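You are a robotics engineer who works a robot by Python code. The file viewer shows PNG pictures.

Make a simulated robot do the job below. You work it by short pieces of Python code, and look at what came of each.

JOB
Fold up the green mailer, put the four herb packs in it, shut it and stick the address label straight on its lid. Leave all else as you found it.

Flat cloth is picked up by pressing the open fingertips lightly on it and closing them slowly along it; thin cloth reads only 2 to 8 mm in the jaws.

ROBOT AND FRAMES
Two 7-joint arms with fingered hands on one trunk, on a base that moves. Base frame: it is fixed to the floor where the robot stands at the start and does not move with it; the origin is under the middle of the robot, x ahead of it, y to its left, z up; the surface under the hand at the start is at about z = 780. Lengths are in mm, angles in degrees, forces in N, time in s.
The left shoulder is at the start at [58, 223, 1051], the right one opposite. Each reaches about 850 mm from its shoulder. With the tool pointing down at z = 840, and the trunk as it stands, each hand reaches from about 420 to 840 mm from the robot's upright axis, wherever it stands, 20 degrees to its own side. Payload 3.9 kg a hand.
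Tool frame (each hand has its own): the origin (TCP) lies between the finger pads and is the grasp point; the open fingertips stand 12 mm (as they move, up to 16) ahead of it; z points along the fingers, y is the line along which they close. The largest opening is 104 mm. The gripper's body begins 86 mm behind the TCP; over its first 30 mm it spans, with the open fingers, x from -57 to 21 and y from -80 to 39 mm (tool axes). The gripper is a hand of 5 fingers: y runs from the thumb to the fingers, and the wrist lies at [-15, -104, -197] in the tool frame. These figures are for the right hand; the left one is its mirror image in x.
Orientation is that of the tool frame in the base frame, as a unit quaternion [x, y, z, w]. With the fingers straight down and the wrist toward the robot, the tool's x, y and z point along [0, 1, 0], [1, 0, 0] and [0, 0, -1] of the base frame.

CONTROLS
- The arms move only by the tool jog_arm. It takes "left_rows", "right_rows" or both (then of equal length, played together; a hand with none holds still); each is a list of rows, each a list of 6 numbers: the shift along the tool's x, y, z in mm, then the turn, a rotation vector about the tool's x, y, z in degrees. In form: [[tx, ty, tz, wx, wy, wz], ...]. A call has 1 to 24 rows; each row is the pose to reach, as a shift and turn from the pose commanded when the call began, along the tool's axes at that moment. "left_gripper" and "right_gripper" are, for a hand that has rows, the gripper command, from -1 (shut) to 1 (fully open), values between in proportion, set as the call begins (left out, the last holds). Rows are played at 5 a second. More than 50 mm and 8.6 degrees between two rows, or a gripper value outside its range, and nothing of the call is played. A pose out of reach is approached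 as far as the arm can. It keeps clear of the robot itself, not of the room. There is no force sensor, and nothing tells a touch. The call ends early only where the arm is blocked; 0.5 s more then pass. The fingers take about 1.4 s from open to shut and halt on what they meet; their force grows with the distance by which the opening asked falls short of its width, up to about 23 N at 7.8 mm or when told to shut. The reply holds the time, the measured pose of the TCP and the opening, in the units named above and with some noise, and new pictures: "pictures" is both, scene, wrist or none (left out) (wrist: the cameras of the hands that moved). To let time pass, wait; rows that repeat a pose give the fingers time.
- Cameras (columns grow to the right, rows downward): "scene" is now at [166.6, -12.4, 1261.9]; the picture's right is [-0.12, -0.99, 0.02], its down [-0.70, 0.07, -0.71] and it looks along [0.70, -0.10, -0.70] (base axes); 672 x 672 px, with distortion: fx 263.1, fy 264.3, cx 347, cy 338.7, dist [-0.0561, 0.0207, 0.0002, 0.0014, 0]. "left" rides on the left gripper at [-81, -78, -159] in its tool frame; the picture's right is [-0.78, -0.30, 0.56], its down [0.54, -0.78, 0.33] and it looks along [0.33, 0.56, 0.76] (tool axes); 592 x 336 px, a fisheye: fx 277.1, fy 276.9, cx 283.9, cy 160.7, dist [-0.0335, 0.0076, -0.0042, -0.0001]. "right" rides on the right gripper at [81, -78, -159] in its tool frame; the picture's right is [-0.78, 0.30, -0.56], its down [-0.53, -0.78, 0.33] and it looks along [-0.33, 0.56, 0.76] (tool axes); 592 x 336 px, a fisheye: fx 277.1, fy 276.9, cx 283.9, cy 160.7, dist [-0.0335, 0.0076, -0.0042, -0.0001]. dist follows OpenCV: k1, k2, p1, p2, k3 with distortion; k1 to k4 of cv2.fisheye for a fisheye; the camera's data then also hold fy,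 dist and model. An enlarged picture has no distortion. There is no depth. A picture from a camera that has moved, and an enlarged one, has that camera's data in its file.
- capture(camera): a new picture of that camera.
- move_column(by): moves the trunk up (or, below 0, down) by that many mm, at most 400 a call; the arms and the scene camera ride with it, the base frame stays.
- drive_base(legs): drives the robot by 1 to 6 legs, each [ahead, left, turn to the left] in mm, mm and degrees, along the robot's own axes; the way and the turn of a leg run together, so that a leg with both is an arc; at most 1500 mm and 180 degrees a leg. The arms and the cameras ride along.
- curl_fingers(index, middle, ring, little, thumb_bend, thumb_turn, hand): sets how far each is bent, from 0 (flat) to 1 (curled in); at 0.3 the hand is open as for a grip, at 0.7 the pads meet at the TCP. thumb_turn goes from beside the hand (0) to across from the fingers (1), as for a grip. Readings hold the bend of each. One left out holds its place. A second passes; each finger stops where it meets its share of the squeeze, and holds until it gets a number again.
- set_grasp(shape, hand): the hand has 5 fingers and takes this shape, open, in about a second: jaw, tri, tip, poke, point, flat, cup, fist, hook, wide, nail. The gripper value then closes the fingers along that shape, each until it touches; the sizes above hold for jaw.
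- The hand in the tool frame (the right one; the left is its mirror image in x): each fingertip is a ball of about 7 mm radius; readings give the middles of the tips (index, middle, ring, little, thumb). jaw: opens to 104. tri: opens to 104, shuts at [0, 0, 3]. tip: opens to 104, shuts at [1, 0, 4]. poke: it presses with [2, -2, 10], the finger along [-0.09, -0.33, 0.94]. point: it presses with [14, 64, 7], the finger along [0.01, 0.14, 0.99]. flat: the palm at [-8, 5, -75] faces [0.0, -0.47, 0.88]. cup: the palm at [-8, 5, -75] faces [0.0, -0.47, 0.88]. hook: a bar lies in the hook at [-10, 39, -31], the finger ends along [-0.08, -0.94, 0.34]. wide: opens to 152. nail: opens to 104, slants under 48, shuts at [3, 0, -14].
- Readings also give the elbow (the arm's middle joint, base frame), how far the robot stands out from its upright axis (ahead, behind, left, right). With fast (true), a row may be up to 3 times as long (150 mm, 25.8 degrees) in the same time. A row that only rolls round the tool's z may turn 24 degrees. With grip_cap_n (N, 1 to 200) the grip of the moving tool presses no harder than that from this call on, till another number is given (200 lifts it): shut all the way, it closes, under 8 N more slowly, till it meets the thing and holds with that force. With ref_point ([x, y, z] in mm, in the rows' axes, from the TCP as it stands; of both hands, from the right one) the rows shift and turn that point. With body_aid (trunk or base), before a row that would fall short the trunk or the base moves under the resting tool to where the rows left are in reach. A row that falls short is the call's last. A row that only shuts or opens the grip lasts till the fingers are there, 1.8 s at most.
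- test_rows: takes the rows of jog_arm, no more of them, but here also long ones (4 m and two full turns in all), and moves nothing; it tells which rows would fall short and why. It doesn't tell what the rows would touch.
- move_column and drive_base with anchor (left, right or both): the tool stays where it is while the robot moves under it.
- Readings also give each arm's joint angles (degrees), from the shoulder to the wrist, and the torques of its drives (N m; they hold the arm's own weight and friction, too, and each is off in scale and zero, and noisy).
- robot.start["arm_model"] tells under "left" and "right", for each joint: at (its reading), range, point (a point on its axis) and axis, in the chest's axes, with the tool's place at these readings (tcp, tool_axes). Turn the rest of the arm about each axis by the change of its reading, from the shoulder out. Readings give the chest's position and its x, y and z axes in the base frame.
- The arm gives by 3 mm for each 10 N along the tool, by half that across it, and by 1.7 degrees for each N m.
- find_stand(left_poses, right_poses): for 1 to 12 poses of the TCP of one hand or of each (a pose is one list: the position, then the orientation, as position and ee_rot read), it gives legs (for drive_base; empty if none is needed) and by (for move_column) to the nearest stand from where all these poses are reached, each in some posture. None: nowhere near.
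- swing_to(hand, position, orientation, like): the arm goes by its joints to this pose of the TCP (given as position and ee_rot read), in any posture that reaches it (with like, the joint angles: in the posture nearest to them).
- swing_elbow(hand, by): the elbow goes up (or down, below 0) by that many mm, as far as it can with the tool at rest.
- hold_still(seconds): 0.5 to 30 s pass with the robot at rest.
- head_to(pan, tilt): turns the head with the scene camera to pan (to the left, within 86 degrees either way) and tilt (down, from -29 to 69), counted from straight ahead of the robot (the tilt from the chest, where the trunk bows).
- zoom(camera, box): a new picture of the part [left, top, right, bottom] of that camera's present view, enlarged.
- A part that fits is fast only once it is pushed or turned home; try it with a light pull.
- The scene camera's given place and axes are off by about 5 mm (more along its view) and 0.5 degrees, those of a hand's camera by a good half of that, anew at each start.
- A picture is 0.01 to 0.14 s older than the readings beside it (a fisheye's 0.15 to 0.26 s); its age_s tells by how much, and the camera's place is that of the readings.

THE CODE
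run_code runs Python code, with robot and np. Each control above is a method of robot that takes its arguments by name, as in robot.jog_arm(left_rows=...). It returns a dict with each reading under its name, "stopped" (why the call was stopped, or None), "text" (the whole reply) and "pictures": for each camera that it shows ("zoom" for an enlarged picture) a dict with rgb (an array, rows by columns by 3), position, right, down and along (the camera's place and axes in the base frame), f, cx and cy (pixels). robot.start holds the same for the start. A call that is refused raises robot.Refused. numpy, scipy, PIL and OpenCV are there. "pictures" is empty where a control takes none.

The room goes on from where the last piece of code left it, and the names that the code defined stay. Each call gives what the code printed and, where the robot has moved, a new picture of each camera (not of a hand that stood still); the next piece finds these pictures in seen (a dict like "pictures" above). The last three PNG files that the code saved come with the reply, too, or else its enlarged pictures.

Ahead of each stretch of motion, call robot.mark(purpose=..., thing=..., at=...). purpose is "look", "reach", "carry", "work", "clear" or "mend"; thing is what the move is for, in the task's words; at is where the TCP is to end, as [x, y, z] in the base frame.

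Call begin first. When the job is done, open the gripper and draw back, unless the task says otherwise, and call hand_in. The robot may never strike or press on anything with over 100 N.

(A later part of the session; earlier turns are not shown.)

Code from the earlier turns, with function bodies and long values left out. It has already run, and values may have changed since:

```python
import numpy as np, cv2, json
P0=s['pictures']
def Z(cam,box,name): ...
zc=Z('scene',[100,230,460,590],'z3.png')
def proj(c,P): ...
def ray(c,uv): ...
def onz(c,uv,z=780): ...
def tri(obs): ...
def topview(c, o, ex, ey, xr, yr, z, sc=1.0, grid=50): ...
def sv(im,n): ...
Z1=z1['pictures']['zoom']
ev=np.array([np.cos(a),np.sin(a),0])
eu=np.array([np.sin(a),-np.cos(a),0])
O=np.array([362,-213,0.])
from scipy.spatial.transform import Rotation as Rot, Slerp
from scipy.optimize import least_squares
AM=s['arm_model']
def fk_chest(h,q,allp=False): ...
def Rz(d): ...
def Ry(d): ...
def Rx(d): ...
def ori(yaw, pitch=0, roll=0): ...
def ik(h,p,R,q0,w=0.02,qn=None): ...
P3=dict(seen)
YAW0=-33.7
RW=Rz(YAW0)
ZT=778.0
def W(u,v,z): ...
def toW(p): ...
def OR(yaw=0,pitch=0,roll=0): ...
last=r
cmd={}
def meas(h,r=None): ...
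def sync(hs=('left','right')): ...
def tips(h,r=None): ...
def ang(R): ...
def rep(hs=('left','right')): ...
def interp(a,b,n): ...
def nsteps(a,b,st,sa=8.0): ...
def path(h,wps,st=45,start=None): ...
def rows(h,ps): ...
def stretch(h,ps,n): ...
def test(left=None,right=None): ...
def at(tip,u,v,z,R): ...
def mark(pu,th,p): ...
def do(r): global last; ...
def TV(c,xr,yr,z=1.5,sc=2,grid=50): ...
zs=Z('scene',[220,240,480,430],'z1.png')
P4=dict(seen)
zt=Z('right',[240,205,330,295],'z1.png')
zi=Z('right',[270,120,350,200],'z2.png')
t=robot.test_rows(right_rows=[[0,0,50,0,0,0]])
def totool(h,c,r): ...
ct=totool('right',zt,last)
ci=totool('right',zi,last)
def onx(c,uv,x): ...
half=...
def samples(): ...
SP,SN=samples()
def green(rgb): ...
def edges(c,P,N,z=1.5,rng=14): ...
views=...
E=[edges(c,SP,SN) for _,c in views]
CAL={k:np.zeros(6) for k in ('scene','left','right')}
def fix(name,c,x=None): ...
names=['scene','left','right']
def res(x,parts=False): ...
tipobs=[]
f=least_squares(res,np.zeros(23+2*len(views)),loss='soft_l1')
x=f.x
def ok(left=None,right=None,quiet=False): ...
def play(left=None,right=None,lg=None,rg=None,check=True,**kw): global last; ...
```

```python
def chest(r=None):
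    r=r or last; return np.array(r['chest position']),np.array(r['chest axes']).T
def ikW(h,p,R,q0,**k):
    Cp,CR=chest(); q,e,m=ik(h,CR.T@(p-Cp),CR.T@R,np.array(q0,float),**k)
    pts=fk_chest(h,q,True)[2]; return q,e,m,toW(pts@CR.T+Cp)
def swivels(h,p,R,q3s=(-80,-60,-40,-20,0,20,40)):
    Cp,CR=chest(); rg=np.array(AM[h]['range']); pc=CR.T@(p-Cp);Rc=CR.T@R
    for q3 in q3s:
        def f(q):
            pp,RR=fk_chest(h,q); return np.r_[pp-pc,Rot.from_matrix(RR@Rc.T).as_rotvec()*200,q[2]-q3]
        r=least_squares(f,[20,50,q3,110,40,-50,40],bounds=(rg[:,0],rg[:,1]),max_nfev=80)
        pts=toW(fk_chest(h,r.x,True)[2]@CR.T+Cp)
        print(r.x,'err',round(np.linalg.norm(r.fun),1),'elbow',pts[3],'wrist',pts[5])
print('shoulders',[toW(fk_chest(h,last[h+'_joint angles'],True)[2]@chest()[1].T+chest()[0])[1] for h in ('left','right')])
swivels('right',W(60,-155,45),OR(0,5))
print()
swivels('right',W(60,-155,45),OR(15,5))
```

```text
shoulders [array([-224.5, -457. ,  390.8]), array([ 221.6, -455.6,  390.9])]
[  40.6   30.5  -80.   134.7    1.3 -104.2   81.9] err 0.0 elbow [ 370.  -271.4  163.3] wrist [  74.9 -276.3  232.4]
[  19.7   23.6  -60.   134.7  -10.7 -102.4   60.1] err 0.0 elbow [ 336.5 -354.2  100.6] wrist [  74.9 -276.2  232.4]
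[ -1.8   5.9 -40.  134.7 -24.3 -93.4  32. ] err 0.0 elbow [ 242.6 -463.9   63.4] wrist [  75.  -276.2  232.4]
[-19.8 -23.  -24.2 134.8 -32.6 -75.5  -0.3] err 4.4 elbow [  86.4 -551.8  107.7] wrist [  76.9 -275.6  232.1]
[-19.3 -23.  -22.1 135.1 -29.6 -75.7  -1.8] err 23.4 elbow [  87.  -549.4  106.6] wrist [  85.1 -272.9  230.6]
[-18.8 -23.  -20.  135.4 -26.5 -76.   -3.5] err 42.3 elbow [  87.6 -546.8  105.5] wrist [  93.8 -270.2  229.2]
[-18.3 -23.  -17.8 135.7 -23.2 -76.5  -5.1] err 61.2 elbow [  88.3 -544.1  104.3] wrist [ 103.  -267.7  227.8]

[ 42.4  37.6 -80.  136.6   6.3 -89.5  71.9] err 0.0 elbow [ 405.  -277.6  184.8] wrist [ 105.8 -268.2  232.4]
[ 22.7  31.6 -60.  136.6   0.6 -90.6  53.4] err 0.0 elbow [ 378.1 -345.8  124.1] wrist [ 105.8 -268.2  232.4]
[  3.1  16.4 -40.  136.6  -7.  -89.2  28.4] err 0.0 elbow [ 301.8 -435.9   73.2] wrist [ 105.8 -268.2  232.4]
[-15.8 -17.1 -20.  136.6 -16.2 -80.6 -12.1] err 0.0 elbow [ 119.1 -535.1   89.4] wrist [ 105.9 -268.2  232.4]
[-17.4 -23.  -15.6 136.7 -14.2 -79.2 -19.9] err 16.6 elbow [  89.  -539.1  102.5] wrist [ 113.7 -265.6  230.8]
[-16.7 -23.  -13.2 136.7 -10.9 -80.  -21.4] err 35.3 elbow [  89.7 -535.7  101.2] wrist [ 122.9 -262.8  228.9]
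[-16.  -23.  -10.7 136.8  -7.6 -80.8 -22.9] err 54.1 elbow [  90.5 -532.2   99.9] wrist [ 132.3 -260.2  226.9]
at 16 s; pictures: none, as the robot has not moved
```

```python
def setframe(o,yaw,zt):
    global O,YAW0,RW,ZT,eu,ev
    O=np.array([o[0],o[1],0.]);YAW0=yaw;RW=Rz(yaw);ZT=zt;a=np.radians(yaw)
    ev=np.array([np.cos(a),np.sin(a),0]);eu=np.array([np.sin(a),-np.cos(a),0])
o=W(-2.4,-2.65,0)
def W(u,v,z): return O+u*eu+v*ev+np.array([0,0,ZT+z])
def toW(p):
    d=np.array(p,float)-O-np.array([0,0,ZT]); return np.stack([d@eu,d@ev,d[...,2]],-1)
setframe(o,-34.22,782.0)
RR=OR(10,0); pt=W(70,-150,75)
q,e,m,pts=ikW('right',pt,RR,[55,40,-95,136,10,-88,85],w=0.002);print(q,e,m,pts[3])
mark('reach','front wall of the mailer',pt)
do(robot.swing_to(hand='right',position=pt.tolist(),orientation=Rot.from_matrix(RR).as_quat().tolist(),like=[55,42,-95,138,10,-90,85]))
sync(); rep()
```

```text
[ 63.9  36.2 -91.1 138.3  24.1 -95.1  88.3] 0.0005347947125005809 5.701477186586516 [ 402.2 -205.8  254.9]
t 20.0 stopped None
left tcp [-154.6   77.9  160. ] ypr [-22.5  -0.3   0.1] err [0. 0. 0.] gap 103.6 bend [0.3, 0.3, 0.3, 0.3, 0.3, 0.97]
   tips [[-126.3, 128.9, 156.3], [-142.0, 136.6, 155.4], [-157.7, 143.6, 160.2], [-171.9, 148.3, 178.3], [-177.8, 23.1, 158.2]]
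   q [53.1, 29.6, -36.4, 97.8, 44.3, -85.3, 16.2] elb [-372.8 -223.2  214.1] tq [20.44, 2.74, 5.8, 3.86, -0.02, 0.85, 0.0]
right tcp [  70.1 -150.6   74.9] ypr [10.  -0.1 -0.1] err [0. 0. 0.] gap 34.2 bend [0.68, 0.93, 0.95, 0.96, 0.48, 1.0]
   tips [[64.5, -127.0, 89.2], [79.8, -153.2, 121.3], [96.0, -153.2, 129.8], [108.3, -151.7, 137.4], [73.3, -175.7, 89.4]]
   q [57.2, 35.6, -84.4, 138.4, 21.9, -98.1, 83.0] elb [ 400.6 -219.9  226.2] tq [10.04, 0.56, 5.07, 2.0, -0.59, 0.11, -0.02]
at 20 s; pictures: scene, right
```

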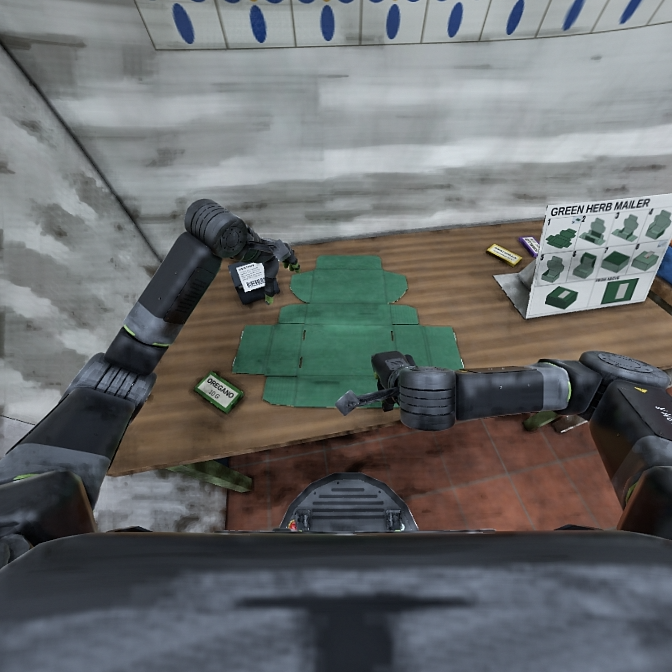

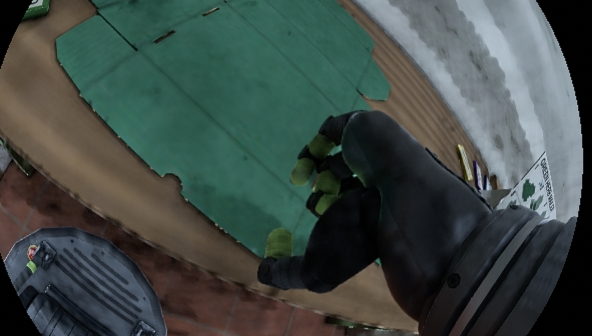

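```python
RL=OR(-65,-1,0); RR=OR(8,5,0); TH=np.array([0.4,-25,-14.3])
pl=path('left',[(W(-110,42,45),RL),(W(-110,42,19),RL,15)])
pr=path('right',[at(TH,70,-181,30,RR),at(TH,70,-181,16,RR)+(8,)])
mark('reach','base of the mailer',W(-110,42,12))
play(pl,pr); rep()
for z in (16,14,12,10):
    play(left=[(W(-110,42,z),RL)])
    e=toW(meas('left')[0])-toW(cmd['left'][0])
    print(z,e,last['left_joint torques'],last['left_fingertips'])
    if e[2]>1.3: break
```

```text
t 22.7 stopped None
left tcp [-110.5   43.    21.5] ypr [-65.2  -0.9  -0.1] err [-0.5  1.   2.5] gap 103.6 bend [0.3, 0.3, 0.3, 0.3, 0.3, 0.97]
   tips [[-55.2, 61.3, 17.2], [-61.5, 77.5, 16.2], [-68.3, 93.3, 21.0], [-75.4, 106.6, 39.1], [-164.7, 18.3, 20.3]]
   q [44.8, 27.1, -42.6, 83.0, 65.4, -70.2, -34.1] elb [-359.8 -245.   181.3] tq [20.14, 1.92, 5.46, 4.86, 0.31, 0.62, 0.02]
right tcp [  64.8 -154.3    4.2] ypr [8.  5.2 0. ] err [-2.   0.7  0.3] gap 34.2 bend [0.68, 0.93, 0.95, 0.96, 0.48, 1.0]
   tips [[60.2, -131.9, 20.6], [75.1, -161.4, 50.0], [91.4, -162.7, 58.2], [103.8, -162.3, 65.6], [67.3, -180.7, 16.4]]
   q [48.6, 35.5, -93.8, 132.0, 1.7, -91.4, 87.8] elb [ 398.7 -248.4  194.8] tq [8.91, 1.39, 4.29, 3.3, -0.77, 0.07, 0.11]
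16 [0.  2.7 1.1] [19.33, 2.04, 5.81, 4.87, 0.33, 0.76, -0.02] [[-6.6, 58.0, 3.4], [10.8, 59.1, 4.3], [28.0, 59.5, -0.5], [43.0, 58.3, -18.6], [0.4, -59.5, 2.1]]
14 [ 0.9  2.5 -1. ] [19.19, 1.79, 5.54, 4.65, 0.33, 0.76, -0.06] [[-6.6, 58.0, 3.4], [10.8, 59.1, 4.3], [28.0, 59.5, -0.5], [43.0, 58.3, -18.6], [0.4, -59.5, 2.1]]
12 [-0.1  0.5  1.3] [17.58, 2.96, 5.0, 4.63, 0.32, 0.56, -0.07] [[-6.6, 58.0, 3.4], [10.8, 59.1, 4.3], [28.0, 59.5, -0.5], [43.0, 58.3, -18.6], [0.4, -59.5, 2.1]]
10 [-0.   0.4  2.9] [16.21, 3.15, 4.2, 3.38, 0.28, 0.35, -0.08] [[-6.6, 58.0, 3.4], [10.8, 59.1, 4.3], [28.0, 59.5, -0.5], [43.0, 58.3, -18.6], [0.4, -59.5, 2.1]]
at 25 s; pictures: scene, right, left
```

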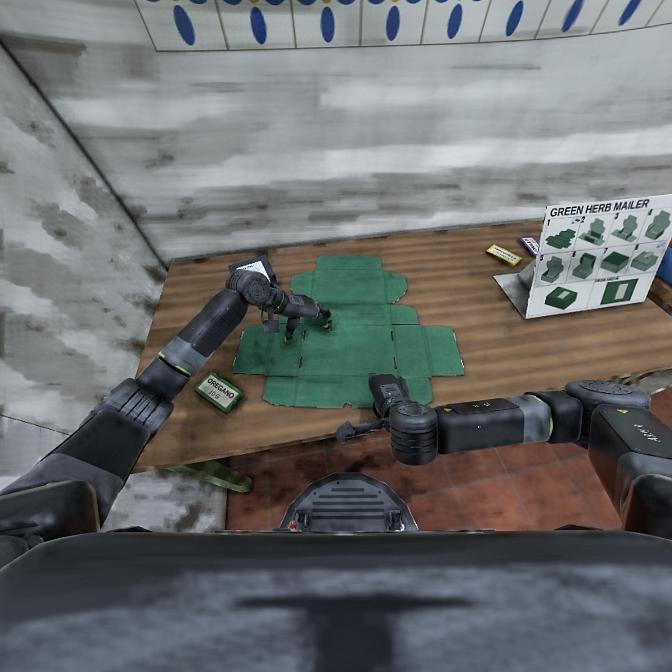

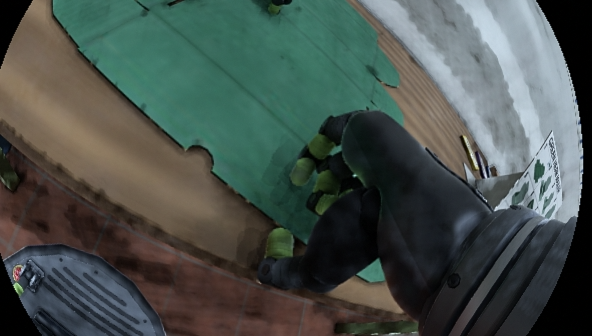

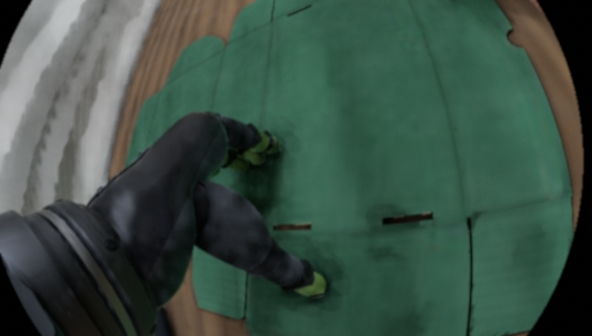

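```python
mark('reach','front wall of the mailer',at(TH,70,-179,7,RR)[0])
for z in (11,9,7.5,6):
    play(right=[at(TH,70,-179,z,RR)])
    e=toW(meas('right')[0])-toW(cmd['right'][0])
    print(z,e,tips('right')[4],last['right_joint torques'],last['right_fingertips'][4])
    if e[2]>1.0 and z<10: break
rep()
zt=Z('right',[230,190,340,300],'z1.png')
```

```text
11 [ 1.6 -0.4 -0.5] [  70.8 -179.9   10.5] [9.31, 1.9, 4.44, 2.94, -0.8, 0.17, 0.03] [1.2, -25.3, -14.5]
9 [-0.4 -0.3  1.1] [  68.9 -179.8   10.1] [8.59, 0.9, 3.99, 2.89, -0.85, 0.13, 0.09] [1.2, -25.3, -14.5]
t 26.3 stopped None
left tcp [-110.    41.8   12.5] ypr [-65.1  -0.3   0.3] err [ 0.  -0.2  2.5] gap 104.1 bend [0.3, 0.3, 0.3, 0.3, 0.3, 0.97]
   tips [[-54.6, 60.2, 8.8], [-60.9, 76.5, 8.0], [-67.8, 92.2, 12.9], [-75.1, 105.3, 31.1], [-164.1, 17.1, 10.7]]
   q [44.0, 27.0, -42.4, 82.3, 65.4, -68.9, -35.2] elb [-357.8 -247.1  173.4] tq [15.68, 2.94, 3.82, 4.15, 0.25, 0.27, -0.03]
right tcp [  66.4 -153.3   -2. ] ypr [ 8.   5.2 -0.1] err [-0.4 -0.3  1.1] gap 34.2 bend [0.68, 0.93, 0.95, 0.96, 0.48, 1.0]
   tips [[61.8, -131.0, 14.4], [76.6, -160.5, 43.8], [92.9, -161.7, 52.1], [105.3, -161.4, 59.5], [68.9, -179.8, 10.1]]
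   q [48.0, 35.7, -94.1, 130.6, 0.9, -89.9, 87.9] elb [ 402.  -252.2  191.3] tq [8.59, 0.9, 3.99, 2.89, -0.85, 0.13, 0.09]
at 26 s; pictures: scene, right, z1.png
```

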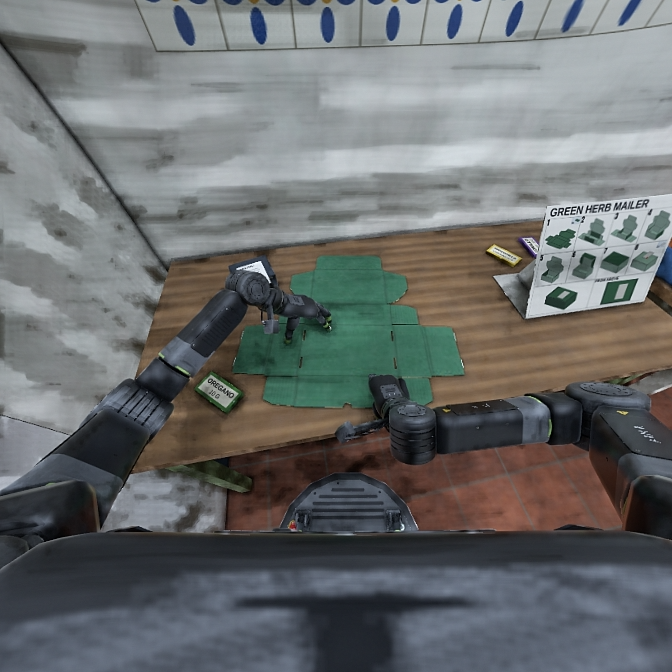

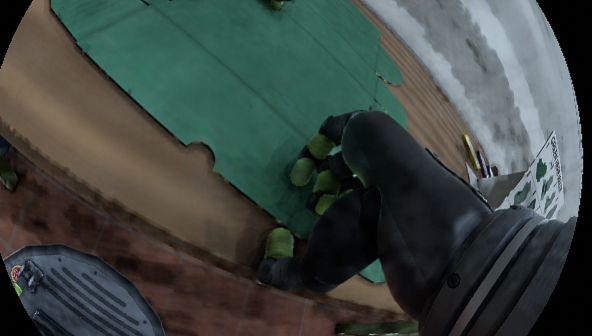

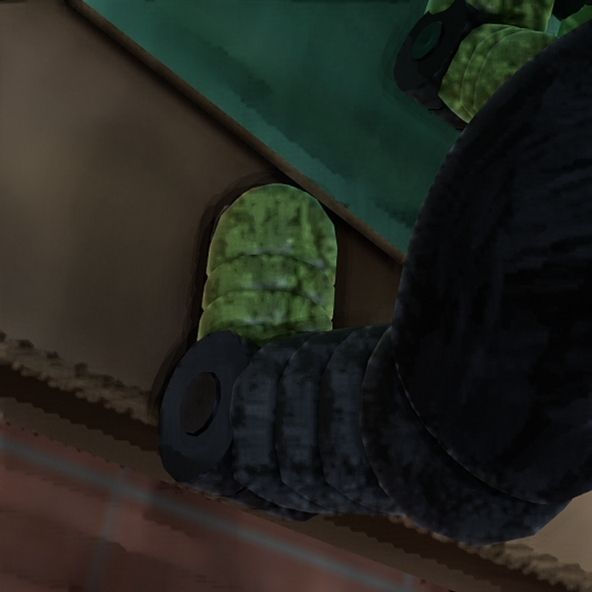

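```python
def brief(h,i=4):
    e=toW(meas(h)[0])-toW(cmd[h][0]); print(h,'err',e,'tip',tips(h)[i],'ypr',ang(meas(h)[1]),last[h+'_joint torques'],last[h+'_fingertips'][i])
TH=np.array([1.2,-25.3,-14.5])
play(right=[at(TH,69,-179,7,RR)]*2); brief('right')
if tips('right')[4][2]<7.8:
    play(right=[at(TH,69,-179,5.5,RR)]*2); brief('right')
zc0=toW(cmd['right'][0]+RR@TH)[2]
mark('work','front wall of the mailer',at(TH,69,-158,zc0,RR)[0])
play(right=path('right',[at(TH,69,-160,zc0,RR)+(4,)])); brief('right')
rep()
zt=Z('right',[200,130,360,290],'z1.png')
```

```text
right err [0.6 1.6 0.1] tip [  69.6 -177.5    7. ] ypr [ 8.   5.3 -0.1] [8.38, 1.7, 4.42, 3.25, -0.86, 0.16, 0.05] [1.2, -25.3, -14.5]
right err [-0.4  1.  -0.1] tip [  68.6 -178.     5.3] ypr [ 8.   5.2 -0.1] [8.34, 0.97, 4.67, 3.21, -0.74, 0.09, 0.06] [1.2, -25.3, -14.5]
right err [ 0.7 -1.2  0.2] tip [  70.1 -162.2    5.5] ypr [8.1 5.1 0. ] [10.33, 0.71, 5.98, 2.32, -1.34, 0.22, 0.11] [1.1, -26.3, -14.4]
t 29.9 stopped None
left tcp [-109.9   41.5   11.9] ypr [-65.1  -0.4   0.2] err [ 0.1 -0.5  1.9] gap 103.6 bend [0.3, 0.3, 0.3, 0.3, 0.3, 0.97]
   tips [[-54.5, 59.9, 8.1], [-60.3, 76.3, 8.2], [-67.7, 91.9, 12.1], [-75.0, 105.0, 30.3], [-164.0, 16.7, 10.2]]
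   q [43.9, 27.1, -42.5, 82.3, 65.3, -68.8, -35.1] elb [-357.1 -252.3  174.6] tq [16.67, 2.25, 3.86, 3.75, 0.25, 0.03, -0.01]
right tcp [  67.2 -134.9   -6.5] ypr [8.1 5.1 0. ] err [ 0.7 -1.2  0.2] gap 35.1 bend [0.68, 0.93, 0.95, 0.96, 0.47, 1.0]
   tips [[62.6, -112.5, 9.9], [77.6, -141.9, 39.3], [93.9, -143.2, 47.5], [106.3, -142.8, 54.9], [70.1, -162.2, 5.5]]
   q [48.9, 35.8, -92.5, 127.8, 2.9, -87.0, 86.7] elb [ 399.7 -250.3  196. ] tq [10.33, 0.71, 5.98, 2.32, -1.34, 0.22, 0.11]
at 30 s; pictures: scene, right, z1.png
```

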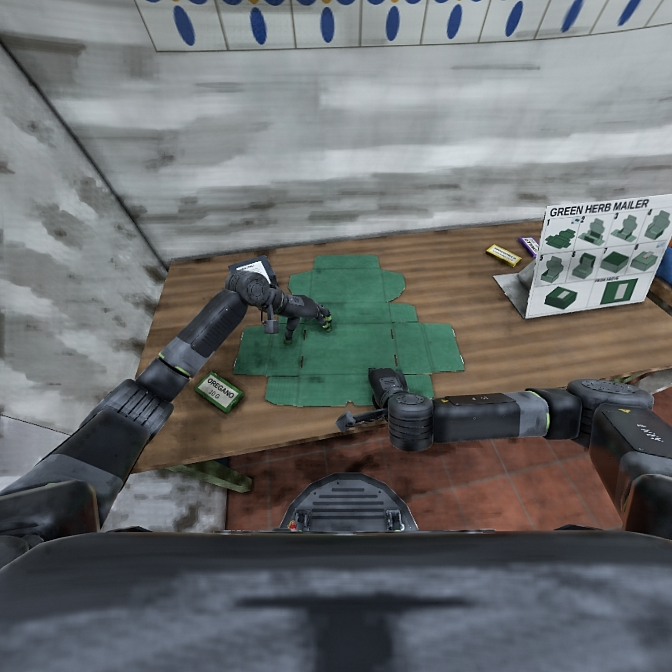

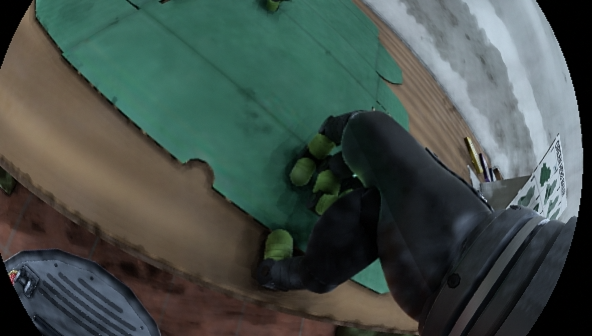

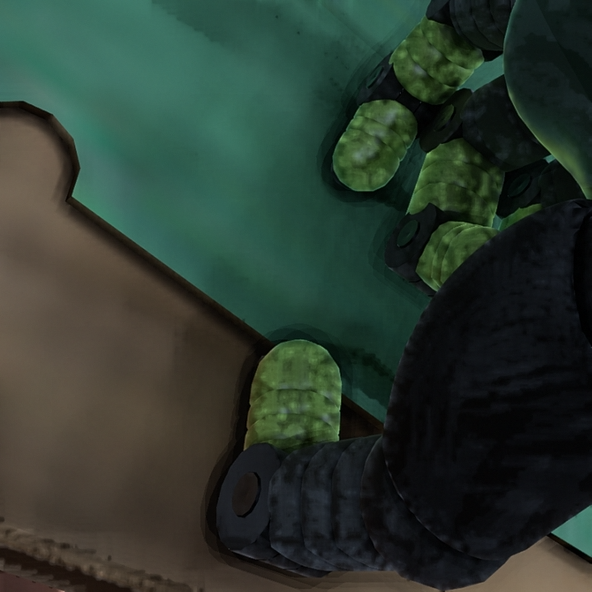

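```python
zt=Z('right',[250,205,310,265],'z1.png')
zn=Z('right',[172,145,228,201],'z2.png')
zl=Z('left',[230,100,400,310],'z3.png')
print(toW(zn['position']),zn['f'])
```

```text
[  -0.4 -236.6  145.5] 2208.4
at 30 s; pictures: z1.png, z2.png, z3.png
```

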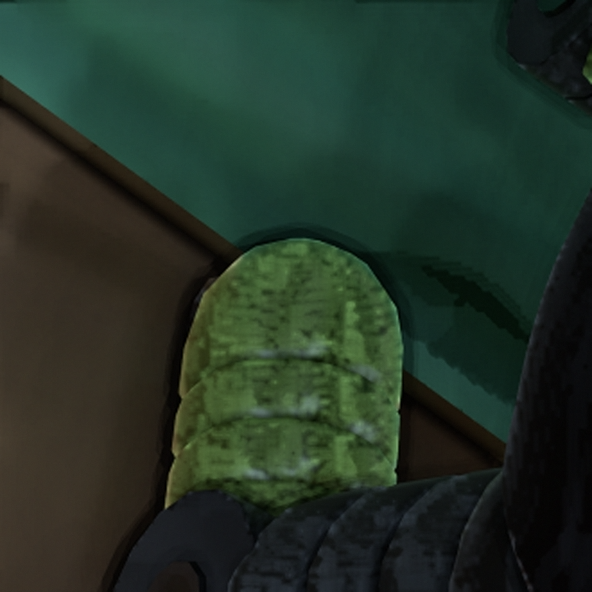

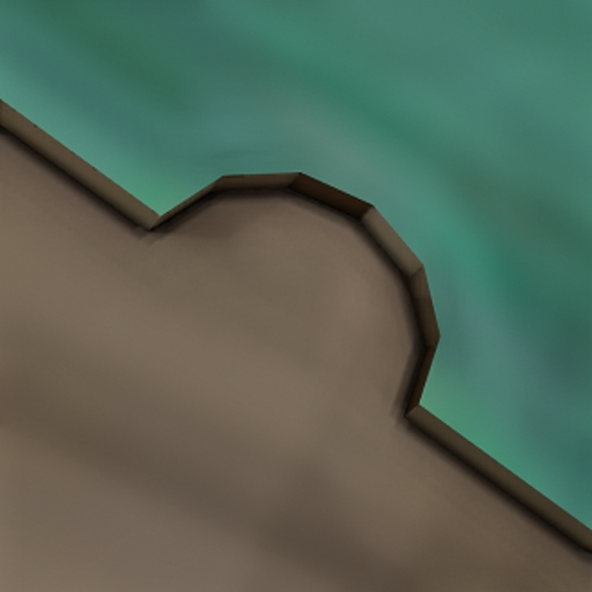

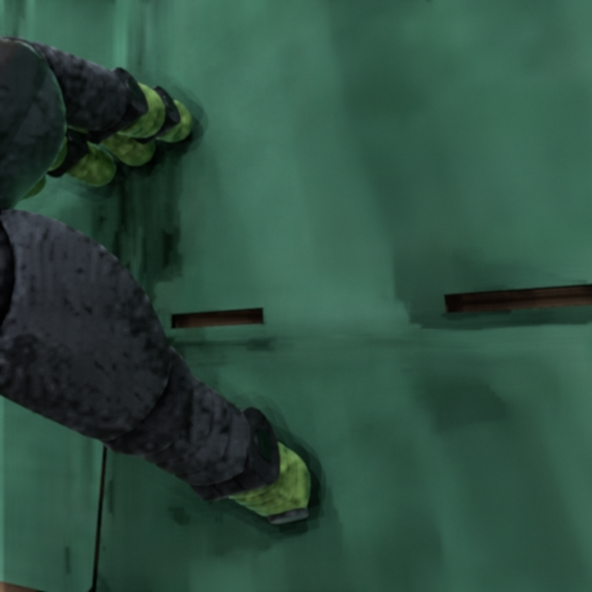

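```python
cn=fix('right',zn); ctt=fix('right',zt)
for top,bot in [((60,143),(49,160)),((520,482),(508,498))]:
    a=toW(onz(cn,top,ZT+1))[0];b=toW(onz(cn,bot,ZT+1))[0];cp=toW(cn['position'])
    print(a,b,'thick',(a[1]-b[1])*cp[2]/(a[1]-cp[1]))
print('edge near thumb',toW(onz(ctt,[(0,76),(235,248),(405,372),(500,440)],ZT+1)))
print('thumb',tips('right')[4],proj(ctt,W(*tips('right')[4])))
for z in (4,6,8): print(z,toW(onz(ctt,[(295,345)],ZT+z)))
print(220/ctt['f']*np.linalg.norm(W(*tips('right')[4])-ctt['position']))
```

```text
[ -13.1 -156.2    1. ] [ -12.9 -157.7    1. ] thick 2.79335218662038
[  26.7 -155.3    1. ] [  26.6 -157.     1. ] thick 2.9361715249054865
edge near thumb [[  40.9 -154.7    1. ]
 [  64.5 -154.1    1. ]
 [  82.7 -153.7    1. ]
 [  93.2 -153.3    1. ]]
thumb [  70.1 -162.2    5.5] [[282.3 367.7]]
4 [[  71.1 -159.3    4. ]]
6 [[  70.  -160.4    6. ]]
8 [[  69.  -161.5    8. ]]
17.288542924741158
at 30 s; pictures: none, as the robot has not moved
```

```python
RL=OR(-65,-3.2,0)
mark('work','front wall of the mailer',at(TH,69,-162,3,RR)[0])
play(left=[(W(-110,42,8.5),RL)]*2,right=[at(TH,69,-163,5,RR),at(TH,69,-164,3.5,RR)]); brief('left'); brief('right')
play(right=[at(TH,69,-164,2,RR)]*2); brief('right')
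rep()
```

```text
left err [0.1 2.  7. ] tip [-164.    19.    15.6] ypr [-64.8  -2.1   0.2] [12.39, 3.24, 2.16, 2.67, 0.04, -0.37, -0.11] [0.4, -59.5, 2.1]
right err [0.  1.  1.6] tip [  68.4 -161.9    5.6] ypr [ 8.   5.2 -0. ] [8.31, 1.05, 3.48, 2.95, -0.15, 0.11, -0.03] [1.7, -24.0, -15.0]
right err [-0.2  0.8  3.5] tip [  68.9 -163.3    6.9] ypr [8.2 5.3 0.1] [7.84, 1.35, 2.56, 2.07, -0.01, 0.15, -0.01] [1.2, -25.2, -16.0]
t 31.8 stopped None
left tcp [-108.3   43.5   13.6] ypr [-64.8  -2.1   0.2] err [1.7 1.5 5.1] gap 103.3 bend [0.3, 0.3, 0.3, 0.3, 0.3, 0.97]
   tips [[-53.1, 62.2, 8.1], [-60.2, 78.3, 7.9], [-66.3, 94.2, 12.0], [-73.2, 107.5, 30.2], [-162.3, 18.6, 13.7]]
   q [45.0, 26.4, -43.3, 82.0, 64.1, -70.2, -33.5] elb [-355.7 -242.4  176.7] tq [13.42, 2.14, 1.96, 2.26, -0.01, -0.46, -0.05]
right tcp [  66.3 -136.8   -6.7] ypr [8.2 5.3 0.1] err [-0.2  0.8  3.5] gap 36.2 bend [0.68, 0.93, 0.95, 0.96, 0.46, 1.0]
   tips [[61.2, -114.9, 10.1], [76.7, -144.0, 39.1], [93.0, -145.3, 47.3], [105.4, -144.9, 54.7], [68.9, -163.3, 6.9]]
   q [49.4, 35.7, -93.7, 127.9, 2.6, -87.0, 87.6] elb [ 402.  -245.3  196.5] tq [7.84, 1.35, 2.56, 2.07, -0.01, 0.15, -0.01]
at 32 s; pictures: scene
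```

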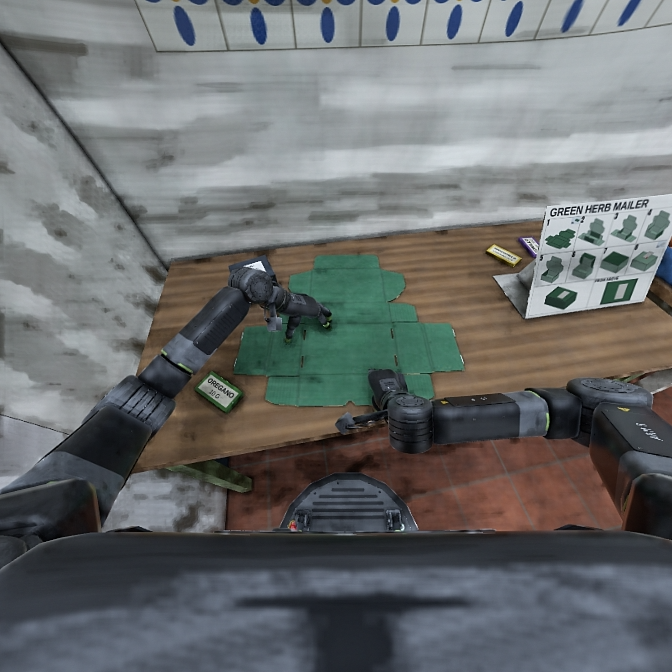

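```python
RL=OR(-65,2.2,0)
play(left=[(W(-110,42,9.5),RL)]*2,right=[at(TH,69,-163,5,RR),at(TH,69,-161,5.5,RR)]); brief('left'); brief('right')
ps=[at(TH,69,-158.5,5.5,RR)]
for th in (2,5,8,11,14):
    t=np.radians(th); ps.append(at(TH,69,-158+81*(1-np.cos(t)),5.5+81*np.sin(t),RR))
play(right=ps); rep()
zt=Z('right',[200,130,360,290],'z1.png')
```

```text
left err [-0.  -0.5  2. ] tip [-164.    16.7    7.3] ypr [-65.    2.1   0.1] [17.66, 2.89, 4.24, 3.68, 0.19, 0.39, 0.0] [0.4, -59.5, 2.1]
right err [-0.   1.3  1.1] tip [  68.  -161.7    6.1] ypr [ 8.1  5.  -0. ] [8.2, 1.22, 3.94, 2.58, -0.7, 0.34, 0.11] [2.5, -27.2, -14.1]
t 34.5 stopped None
left tcp [-109.3   41.5   10.8] ypr [-65.2   2.   -0.1] err [ 0.7 -0.5  1.3] gap 96.7 bend [0.3, 0.3, 0.3, 0.3, 0.35, 0.98]
   tips [[-53.8, 59.9, 9.4], [-59.9, 75.9, 9.6], [-67.1, 91.9, 13.3], [-75.0, 104.7, 31.3], [-163.7, 15.8, 7.7]]
   q [42.4, 27.7, -41.3, 82.8, 66.8, -67.1, -36.8] elb [-363.5 -256.6  169.5] tq [16.94, 3.51, 4.64, 4.04, 0.38, 0.6, -0.03]
right tcp [  66.9 -128.3   12.8] ypr [ 8.1  5.  -0. ] err [ 0.4  0.9 -0.1] gap 34.7 bend [0.68, 0.93, 0.95, 0.96, 0.48, 1.0]
   tips [[62.3, -105.8, 29.2], [77.2, -135.2, 58.7], [93.5, -136.5, 66.9], [105.9, -136.1, 74.3], [69.1, -154.4, 25.7]]
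   q [51.3, 35.9, -91.2, 129.5, 6.2, -88.6, 85.8] elb [ 399.8 -240.4  205.4] tq [9.95, 1.25, 4.63, 2.72, -0.82, 0.17, 0.05]
at 35 s; pictures: scene, right, left, z1.png
```

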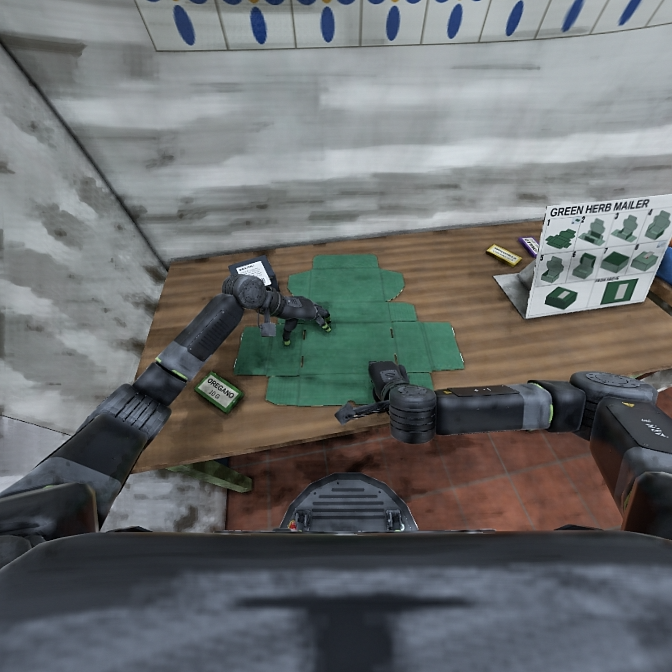

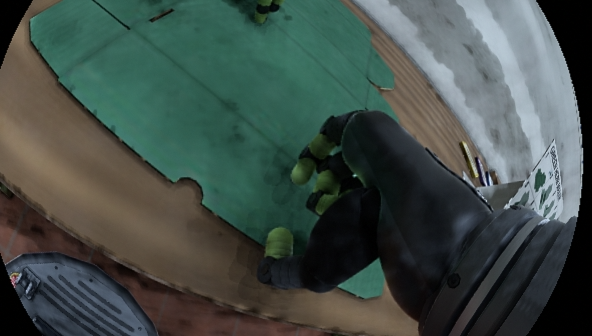

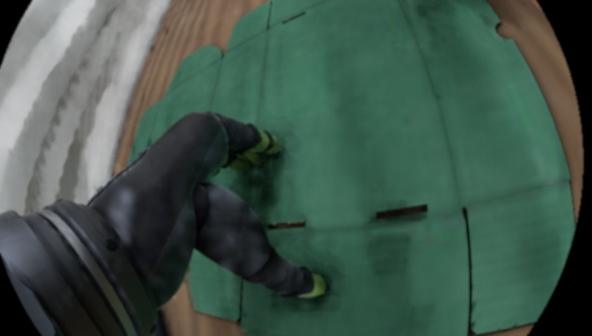

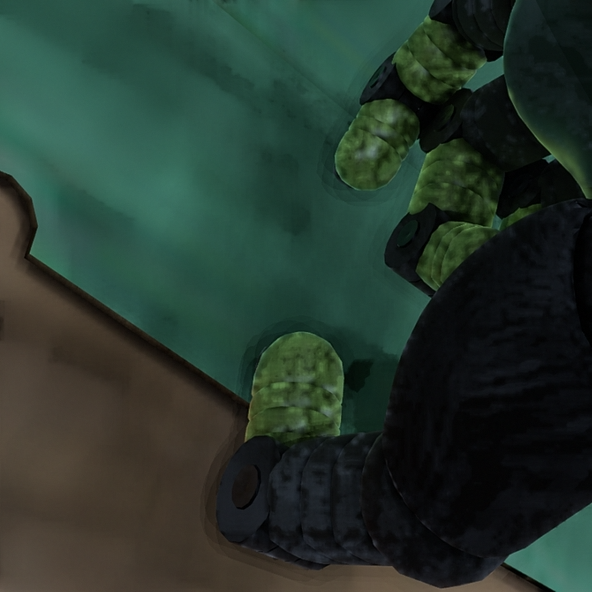

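```python
dz=779.3-ZT; setframe(O,YAW0,779.3)
def SZ(box,name=None):
    z=robot.zoom(camera='scene',box=[int(b) for b in box])['pictures']['zoom']
    if name: sv(z['rgb'],name)
    return fix('scene',z)
def rot2(a): 
    a=np.radians(a);return np.array([[np.cos(a),-np.sin(a)],[np.sin(a),np.cos(a)]])
def fitblank(c,x0=(0,0,0),sel=None,its=(16,8,5)):
    x=np.array(x0,float);P,N=(SP,SN) if sel is None else (SP[sel],SN[sel])
    for rg_ in its:
        M=rot2(x[2]);e=edges(c,P@M.T+x[:2],N@M.T,z=3,rng=rg_)
        idx=[i for i,_ in e];q=toW(onz(c,np.array([u for _,u in e]),ZT+3))[:,:2]
        f=least_squares(lambda y:((q-(P[idx]@rot2(y[2]).T+y[:2]))*(N[idx]@rot2(y[2]).T)).sum(1),x,loss='soft_l1');x=f.x
    return x,len(idx),np.median(abs(f.fun))
c=SZ([170,230,540,480])
print(fitblank(c,(3,5,3)))
sv(TV(c,(-450,600),(-350,420),0,1.0),'z1.png')
```

```text
(array([1.2, 7.1, 2.2]), 91, np.float64(0.32565081117022193))
at 37 s; pictures: z1.png
```

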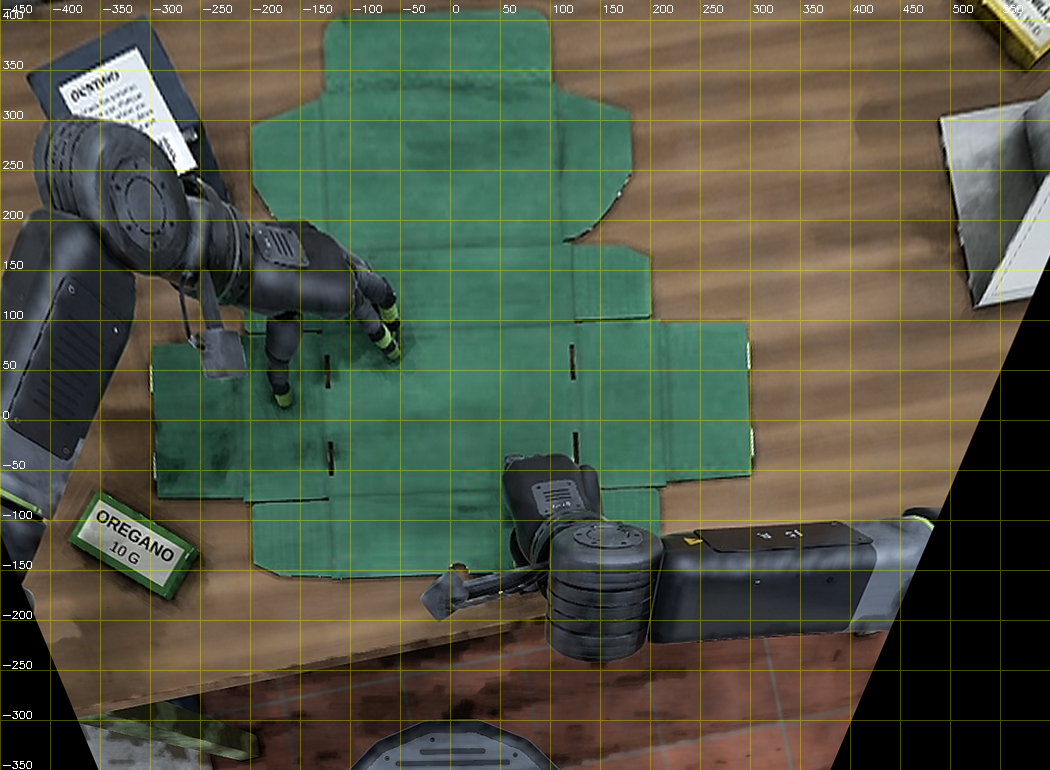

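```python
c3=fix('scene',P3['scene'])
a=np.radians(-22.8);tv=np.array([np.cos(a),np.sin(a),0]);tu=np.array([np.sin(a),-np.cos(a),0])
sv(topview(c3,O,tu,tv,(-650,1200),(-330,560),ZT,0.7,50),'z1.png')
sv(topview(fix('scene',Z1),O,tu,tv,(-400,400),(-280,-50),ZT,1.6,20),'z2.png')
```

```text
at 37 s; pictures: z1.png, z2.png
```

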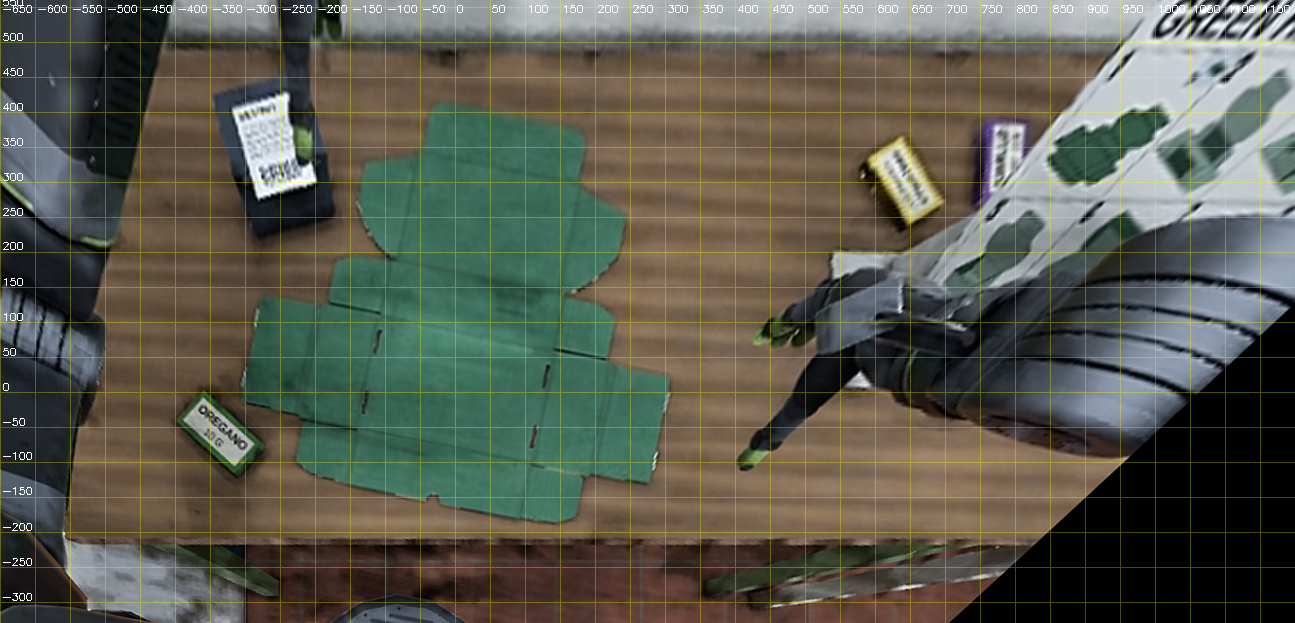

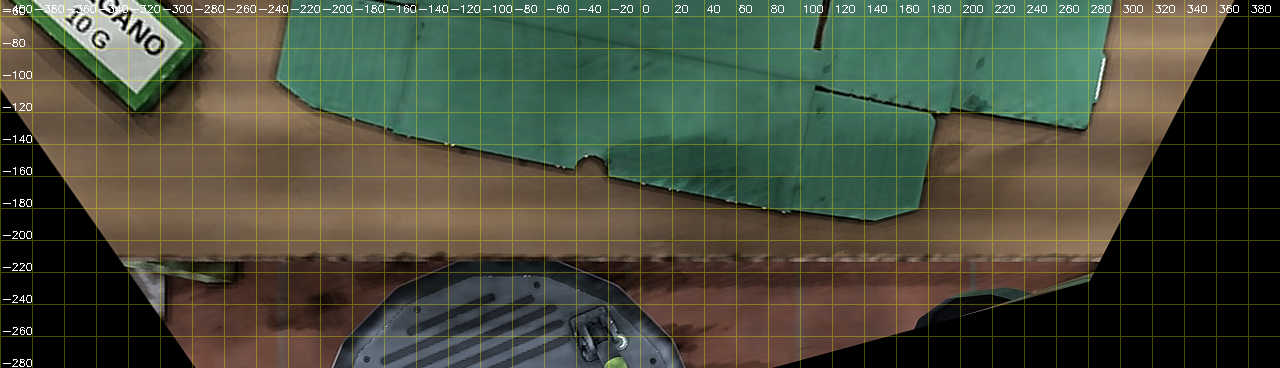

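```python
RL=OR(-65,1.1,0)
bc=W(1.2,7.1,0)[:2]; tgt=(O+90*tu-167*tv)[:2]
rx,ry,rh=last['robot x, y, heading']; rp=np.array([rx,ry])
mid=rp+65*tu[:2]
rel=rot2(-rh)@(bc-rp); h2=rh+9.2; end=tgt-rot2(h2)@rel
def leg(p0,h0,p1,h1):
    d=h1-h0; k=np.sinc(np.radians(d)/2/np.pi); v=rot2(-h0-d/2)@(np.array(p1)-np.array(p0))/k
    return [float(v[0]),float(v[1]),float(d)]
legs=[leg(rp,rh,mid,rh),leg(mid,rh,end,h2)];print(legs,rel)
mark('carry','green mailer',np.r_[end+rot2(9.2)@(W(-110,42,12)[:2]-rp),791])
play(left=[(W(-110,42,11.2),RL)]*2); rep(['left'])
do(robot.drive_base(legs=legs))
setframe(tgt,-22.8,779.3); sync(); rep(); print(last['robot x, y, heading'])
c=SZ([170,230,540,480])
print(fitblank(c,(0,0,0)))
sv(TV(c,(-500,550),(-250,420),0,1.0),'z1.png')
```

```text
[[12.179785448072105, -63.84867129736477, 0.0], [-171.0266831286121, -118.83113410101483, 9.2]] [484.1  -3.5]
t 38.1 stopped None
left tcp [-109.6   41.5   13.8] ypr [-65.1   1.2   0.3] err [ 0.4 -0.5  2.6] gap 92.9 bend [0.3, 0.31, 0.3, 0.3, 0.38, 0.97]
   tips [[-54.1, 60.1, 11.6], [-60.3, 76.1, 11.9], [-67.4, 92.0, 15.7], [-75.2, 104.8, 33.9], [-160.8, 17.0, 11.0]]
   q [42.7, 27.6, -41.6, 82.8, 66.2, -67.4, -36.3] elb [-361.7 -255.   170.3] tq [15.05, 2.61, 3.78, 3.8, 0.25, 0.58, -0.04]
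t 41.2 stopped None
left tcp [-112.2   35.    13.7] ypr [-67.8   1.7   0.1] err [0. 0. 0.] gap 97.3 bend [0.3, 0.3, 0.3, 0.3, 0.35, 0.97]
   tips [[-55.9, 50.8, 12.0], [-61.7, 66.3, 11.2], [-67.7, 83.4, 16.0], [-75.0, 96.6, 34.1], [-168.1, 12.5, 11.4]]
   q [42.6, 27.5, -41.5, 82.7, 66.7, -67.3, -36.7] elb [-372.9 -249.8  174.9] tq [16.64, 4.45, 4.32, 2.91, -0.21, 0.39, -0.07]
right tcp [  56.  -142.    15.7] ypr [5.8 5.2 0. ] err [0. 0. 0.] gap 34.7 bend [0.68, 0.93, 0.95, 0.96, 0.48, 1.0]
   tips [[52.3, -119.3, 32.1], [66.0, -149.5, 61.5], [82.3, -151.4, 69.7], [94.7, -151.5, 77.1], [57.2, -168.2, 28.5]]
   q [51.3, 35.8, -91.1, 129.5, 6.2, -88.6, 85.9] elb [ 386.  -266.1  209.7] tq [9.48, 1.29, 4.97, 2.99, -0.77, 0.08, 0.09]
[-270.6, -19.7, -24.5]
(array([-3.2,  8.6, -1.3]), 5, np.float64(0.5425183034949803))
at 42 s; pictures: scene, right, left, z1.png
```

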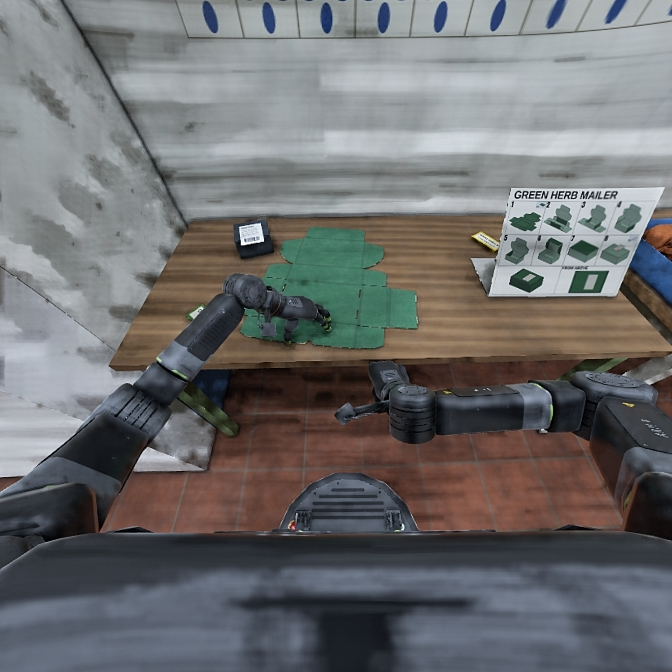

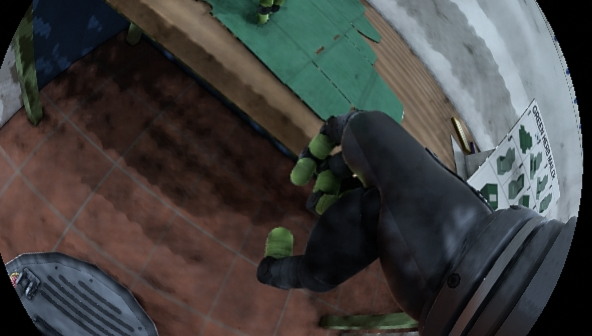

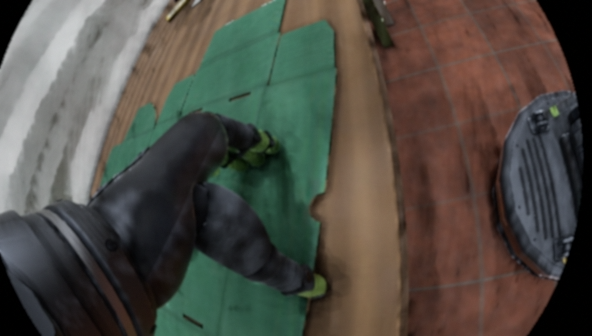

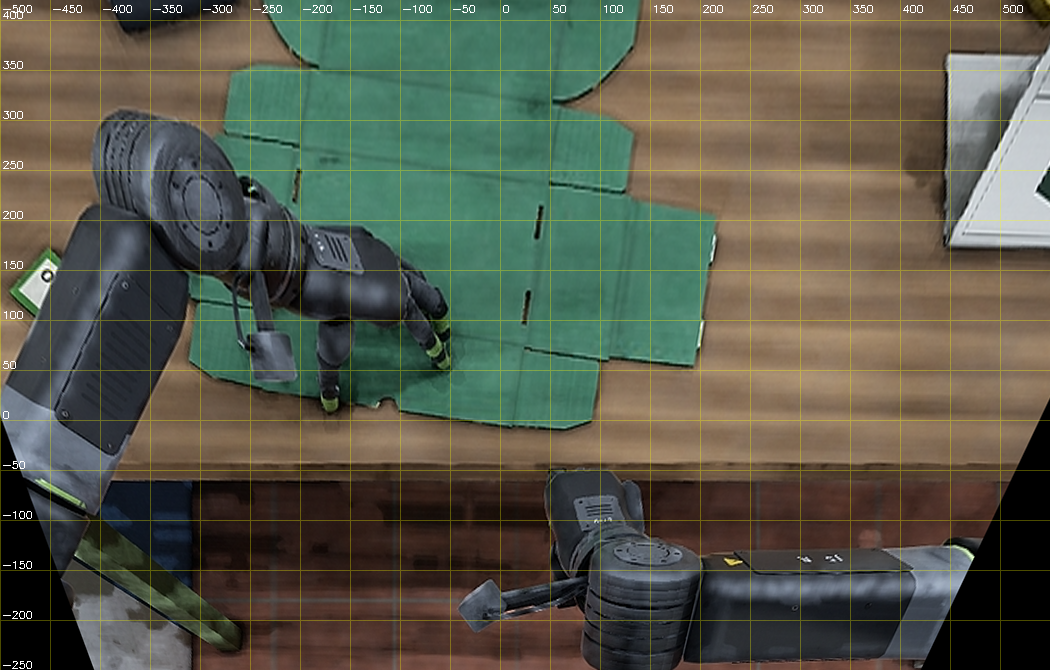

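```python
B,n,e=fitblank(c,(-88,170,-9));print(B,n,e)
def BW(B,u,v,z): 
    p=rot2(B[2])@np.array([u,v])+B[:2];return (p[0],p[1],z)
LI=np.array([-6.6,58,3.4]); RI=np.array([0.3,58,2.2])
def dragposes(B,z,back=0):
    return at(LI,*BW(B,-210-back*.5,90+back,z),OR(B[2]-3,-4)), at(RI,*BW(B,250,85+back,z),OR(B[2],-5))
l0,r0=dragposes(B,35,8); l1,r1=dragposes(B,7.5,8)
RLc=meas('left')[1]
pl=path('left',[(cmd['left'][0]+[0,0,30],RLc),l0,l1]); pr=path('right',[r0,r1])
print(ok(pl,pr))
Bs=[B+(np.array([-10,0,0])-B)*t for t in np.linspace(0,1,8)]
print(ok(pl+[dragposes(b,7.5)[0] for b in Bs],pr+[dragposes(b,7.5)[1] for b in Bs]))
```

```text
[-88.8 169.4  -8.6] 80 0.34737067698563606
left left hand would fall short: row 9, 10 (row 9: the arm is stretched; short by 12.0 mm and 2.0 degrees; the last pose is in reach with the trunk moved by -150.0 mm; with body_aid the robot looks for a place from which the rows are in reach)
False
left left hand would fall short: row 9, 10, 11 (row 9: the arm is stretched; short by 12.0 mm and 2.0 degrees; another posture of the arm reaches the last pose; with body_aid the robot looks for a place from which the rows are in reach)
False
at 45 s; pictures: scene
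```

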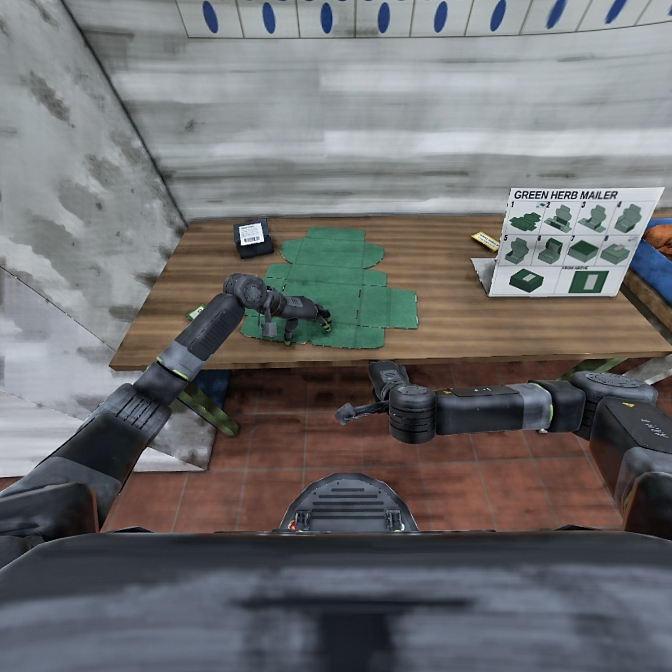

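```python
mark('reach','green mailer',W(-280,230,15))
play(left=[(cmd['left'][0]+[0,0,25],cmd['left'][1])])
do(robot.set_grasp(shape='point',hand='left'))
print(last['left_fingertips'],last['left_bend'])
LI=np.array(last['left_fingertips'][0])
def dragposes(B,z,back=0):
    return at(LI,*BW(B,-210-back*.7,90+back,z),OR(B[2]+3,14)), at(RI,*BW(B,250,85+back,z),OR(B[2]+5,-5))
l0,r0=dragposes(B,35,9); l1,r1=dragposes(B,14,9)
pl=path('left',[l0,l1]); pr=path('right',[r0,r1])
play(pl,pr,rg=1); rep(); print(last['right_fingertips'])
```

```text
[[-13.5, 61.7, 0.8], [10.2, -8.2, -54.4], [25.3, -10.7, -59.9], [37.7, -10.2, -61.2], [-18.9, 32.7, -26.3]] [0.27, 0.99, 0.98, 0.96, 0.95, 0.58]
t 50.7 stopped None
left tcp [-307.4  241.     0.3] ypr [-5.3 14.1  0.1] err [-0.1  0.   0.5] gap 0.1 bend [0.29, 1.0, 1.0, 1.0, 0.99, 0.87]
   tips [[-288.1, 297.0, 11.9], [-318.3, 221.7, 53.5], [-334.6, 218.8, 57.8], [-346.8, 218.2, 63.0], [-286.9, 262.8, 33.4]]
   q [51.8, 21.1, -28.0, 43.5, 36.2, -35.8, -2.5] elb [-344.9 -210.4  205.4] tq [23.73, 3.14, 3.35, 5.57, 0.09, 1.07, 0.04]
right tcp [166.8 170.7  22.6] ypr [-3.4 -5.  -0.2] err [-2.3  3.   1.4] gap 91.2 bend [0.31, 0.93, 0.95, 0.96, 0.34, 0.97]
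   tips [[170.0, 228.8, 15.3], [175.9, 169.9, 69.2], [191.7, 166.9, 78.0], [203.9, 166.1, 85.5], [163.7, 111.7, 25.4]]
   q [70.0, 22.0, -76.5, 56.2, 48.8, -57.2, 42.5] elb [ 316.  -183.6  274.1] tq [18.27, 1.02, 5.41, 1.27, -0.33, 0.58, 0.07]
[[0.3, 58.6, 2.2], [-9.2, -4.3, -46.4], [-25.2, -7.1, -54.9], [-37.5, -7.8, -62.4], [-0.4, -59.1, 2.3]]
at 51 s; pictures: scene, right, left
```

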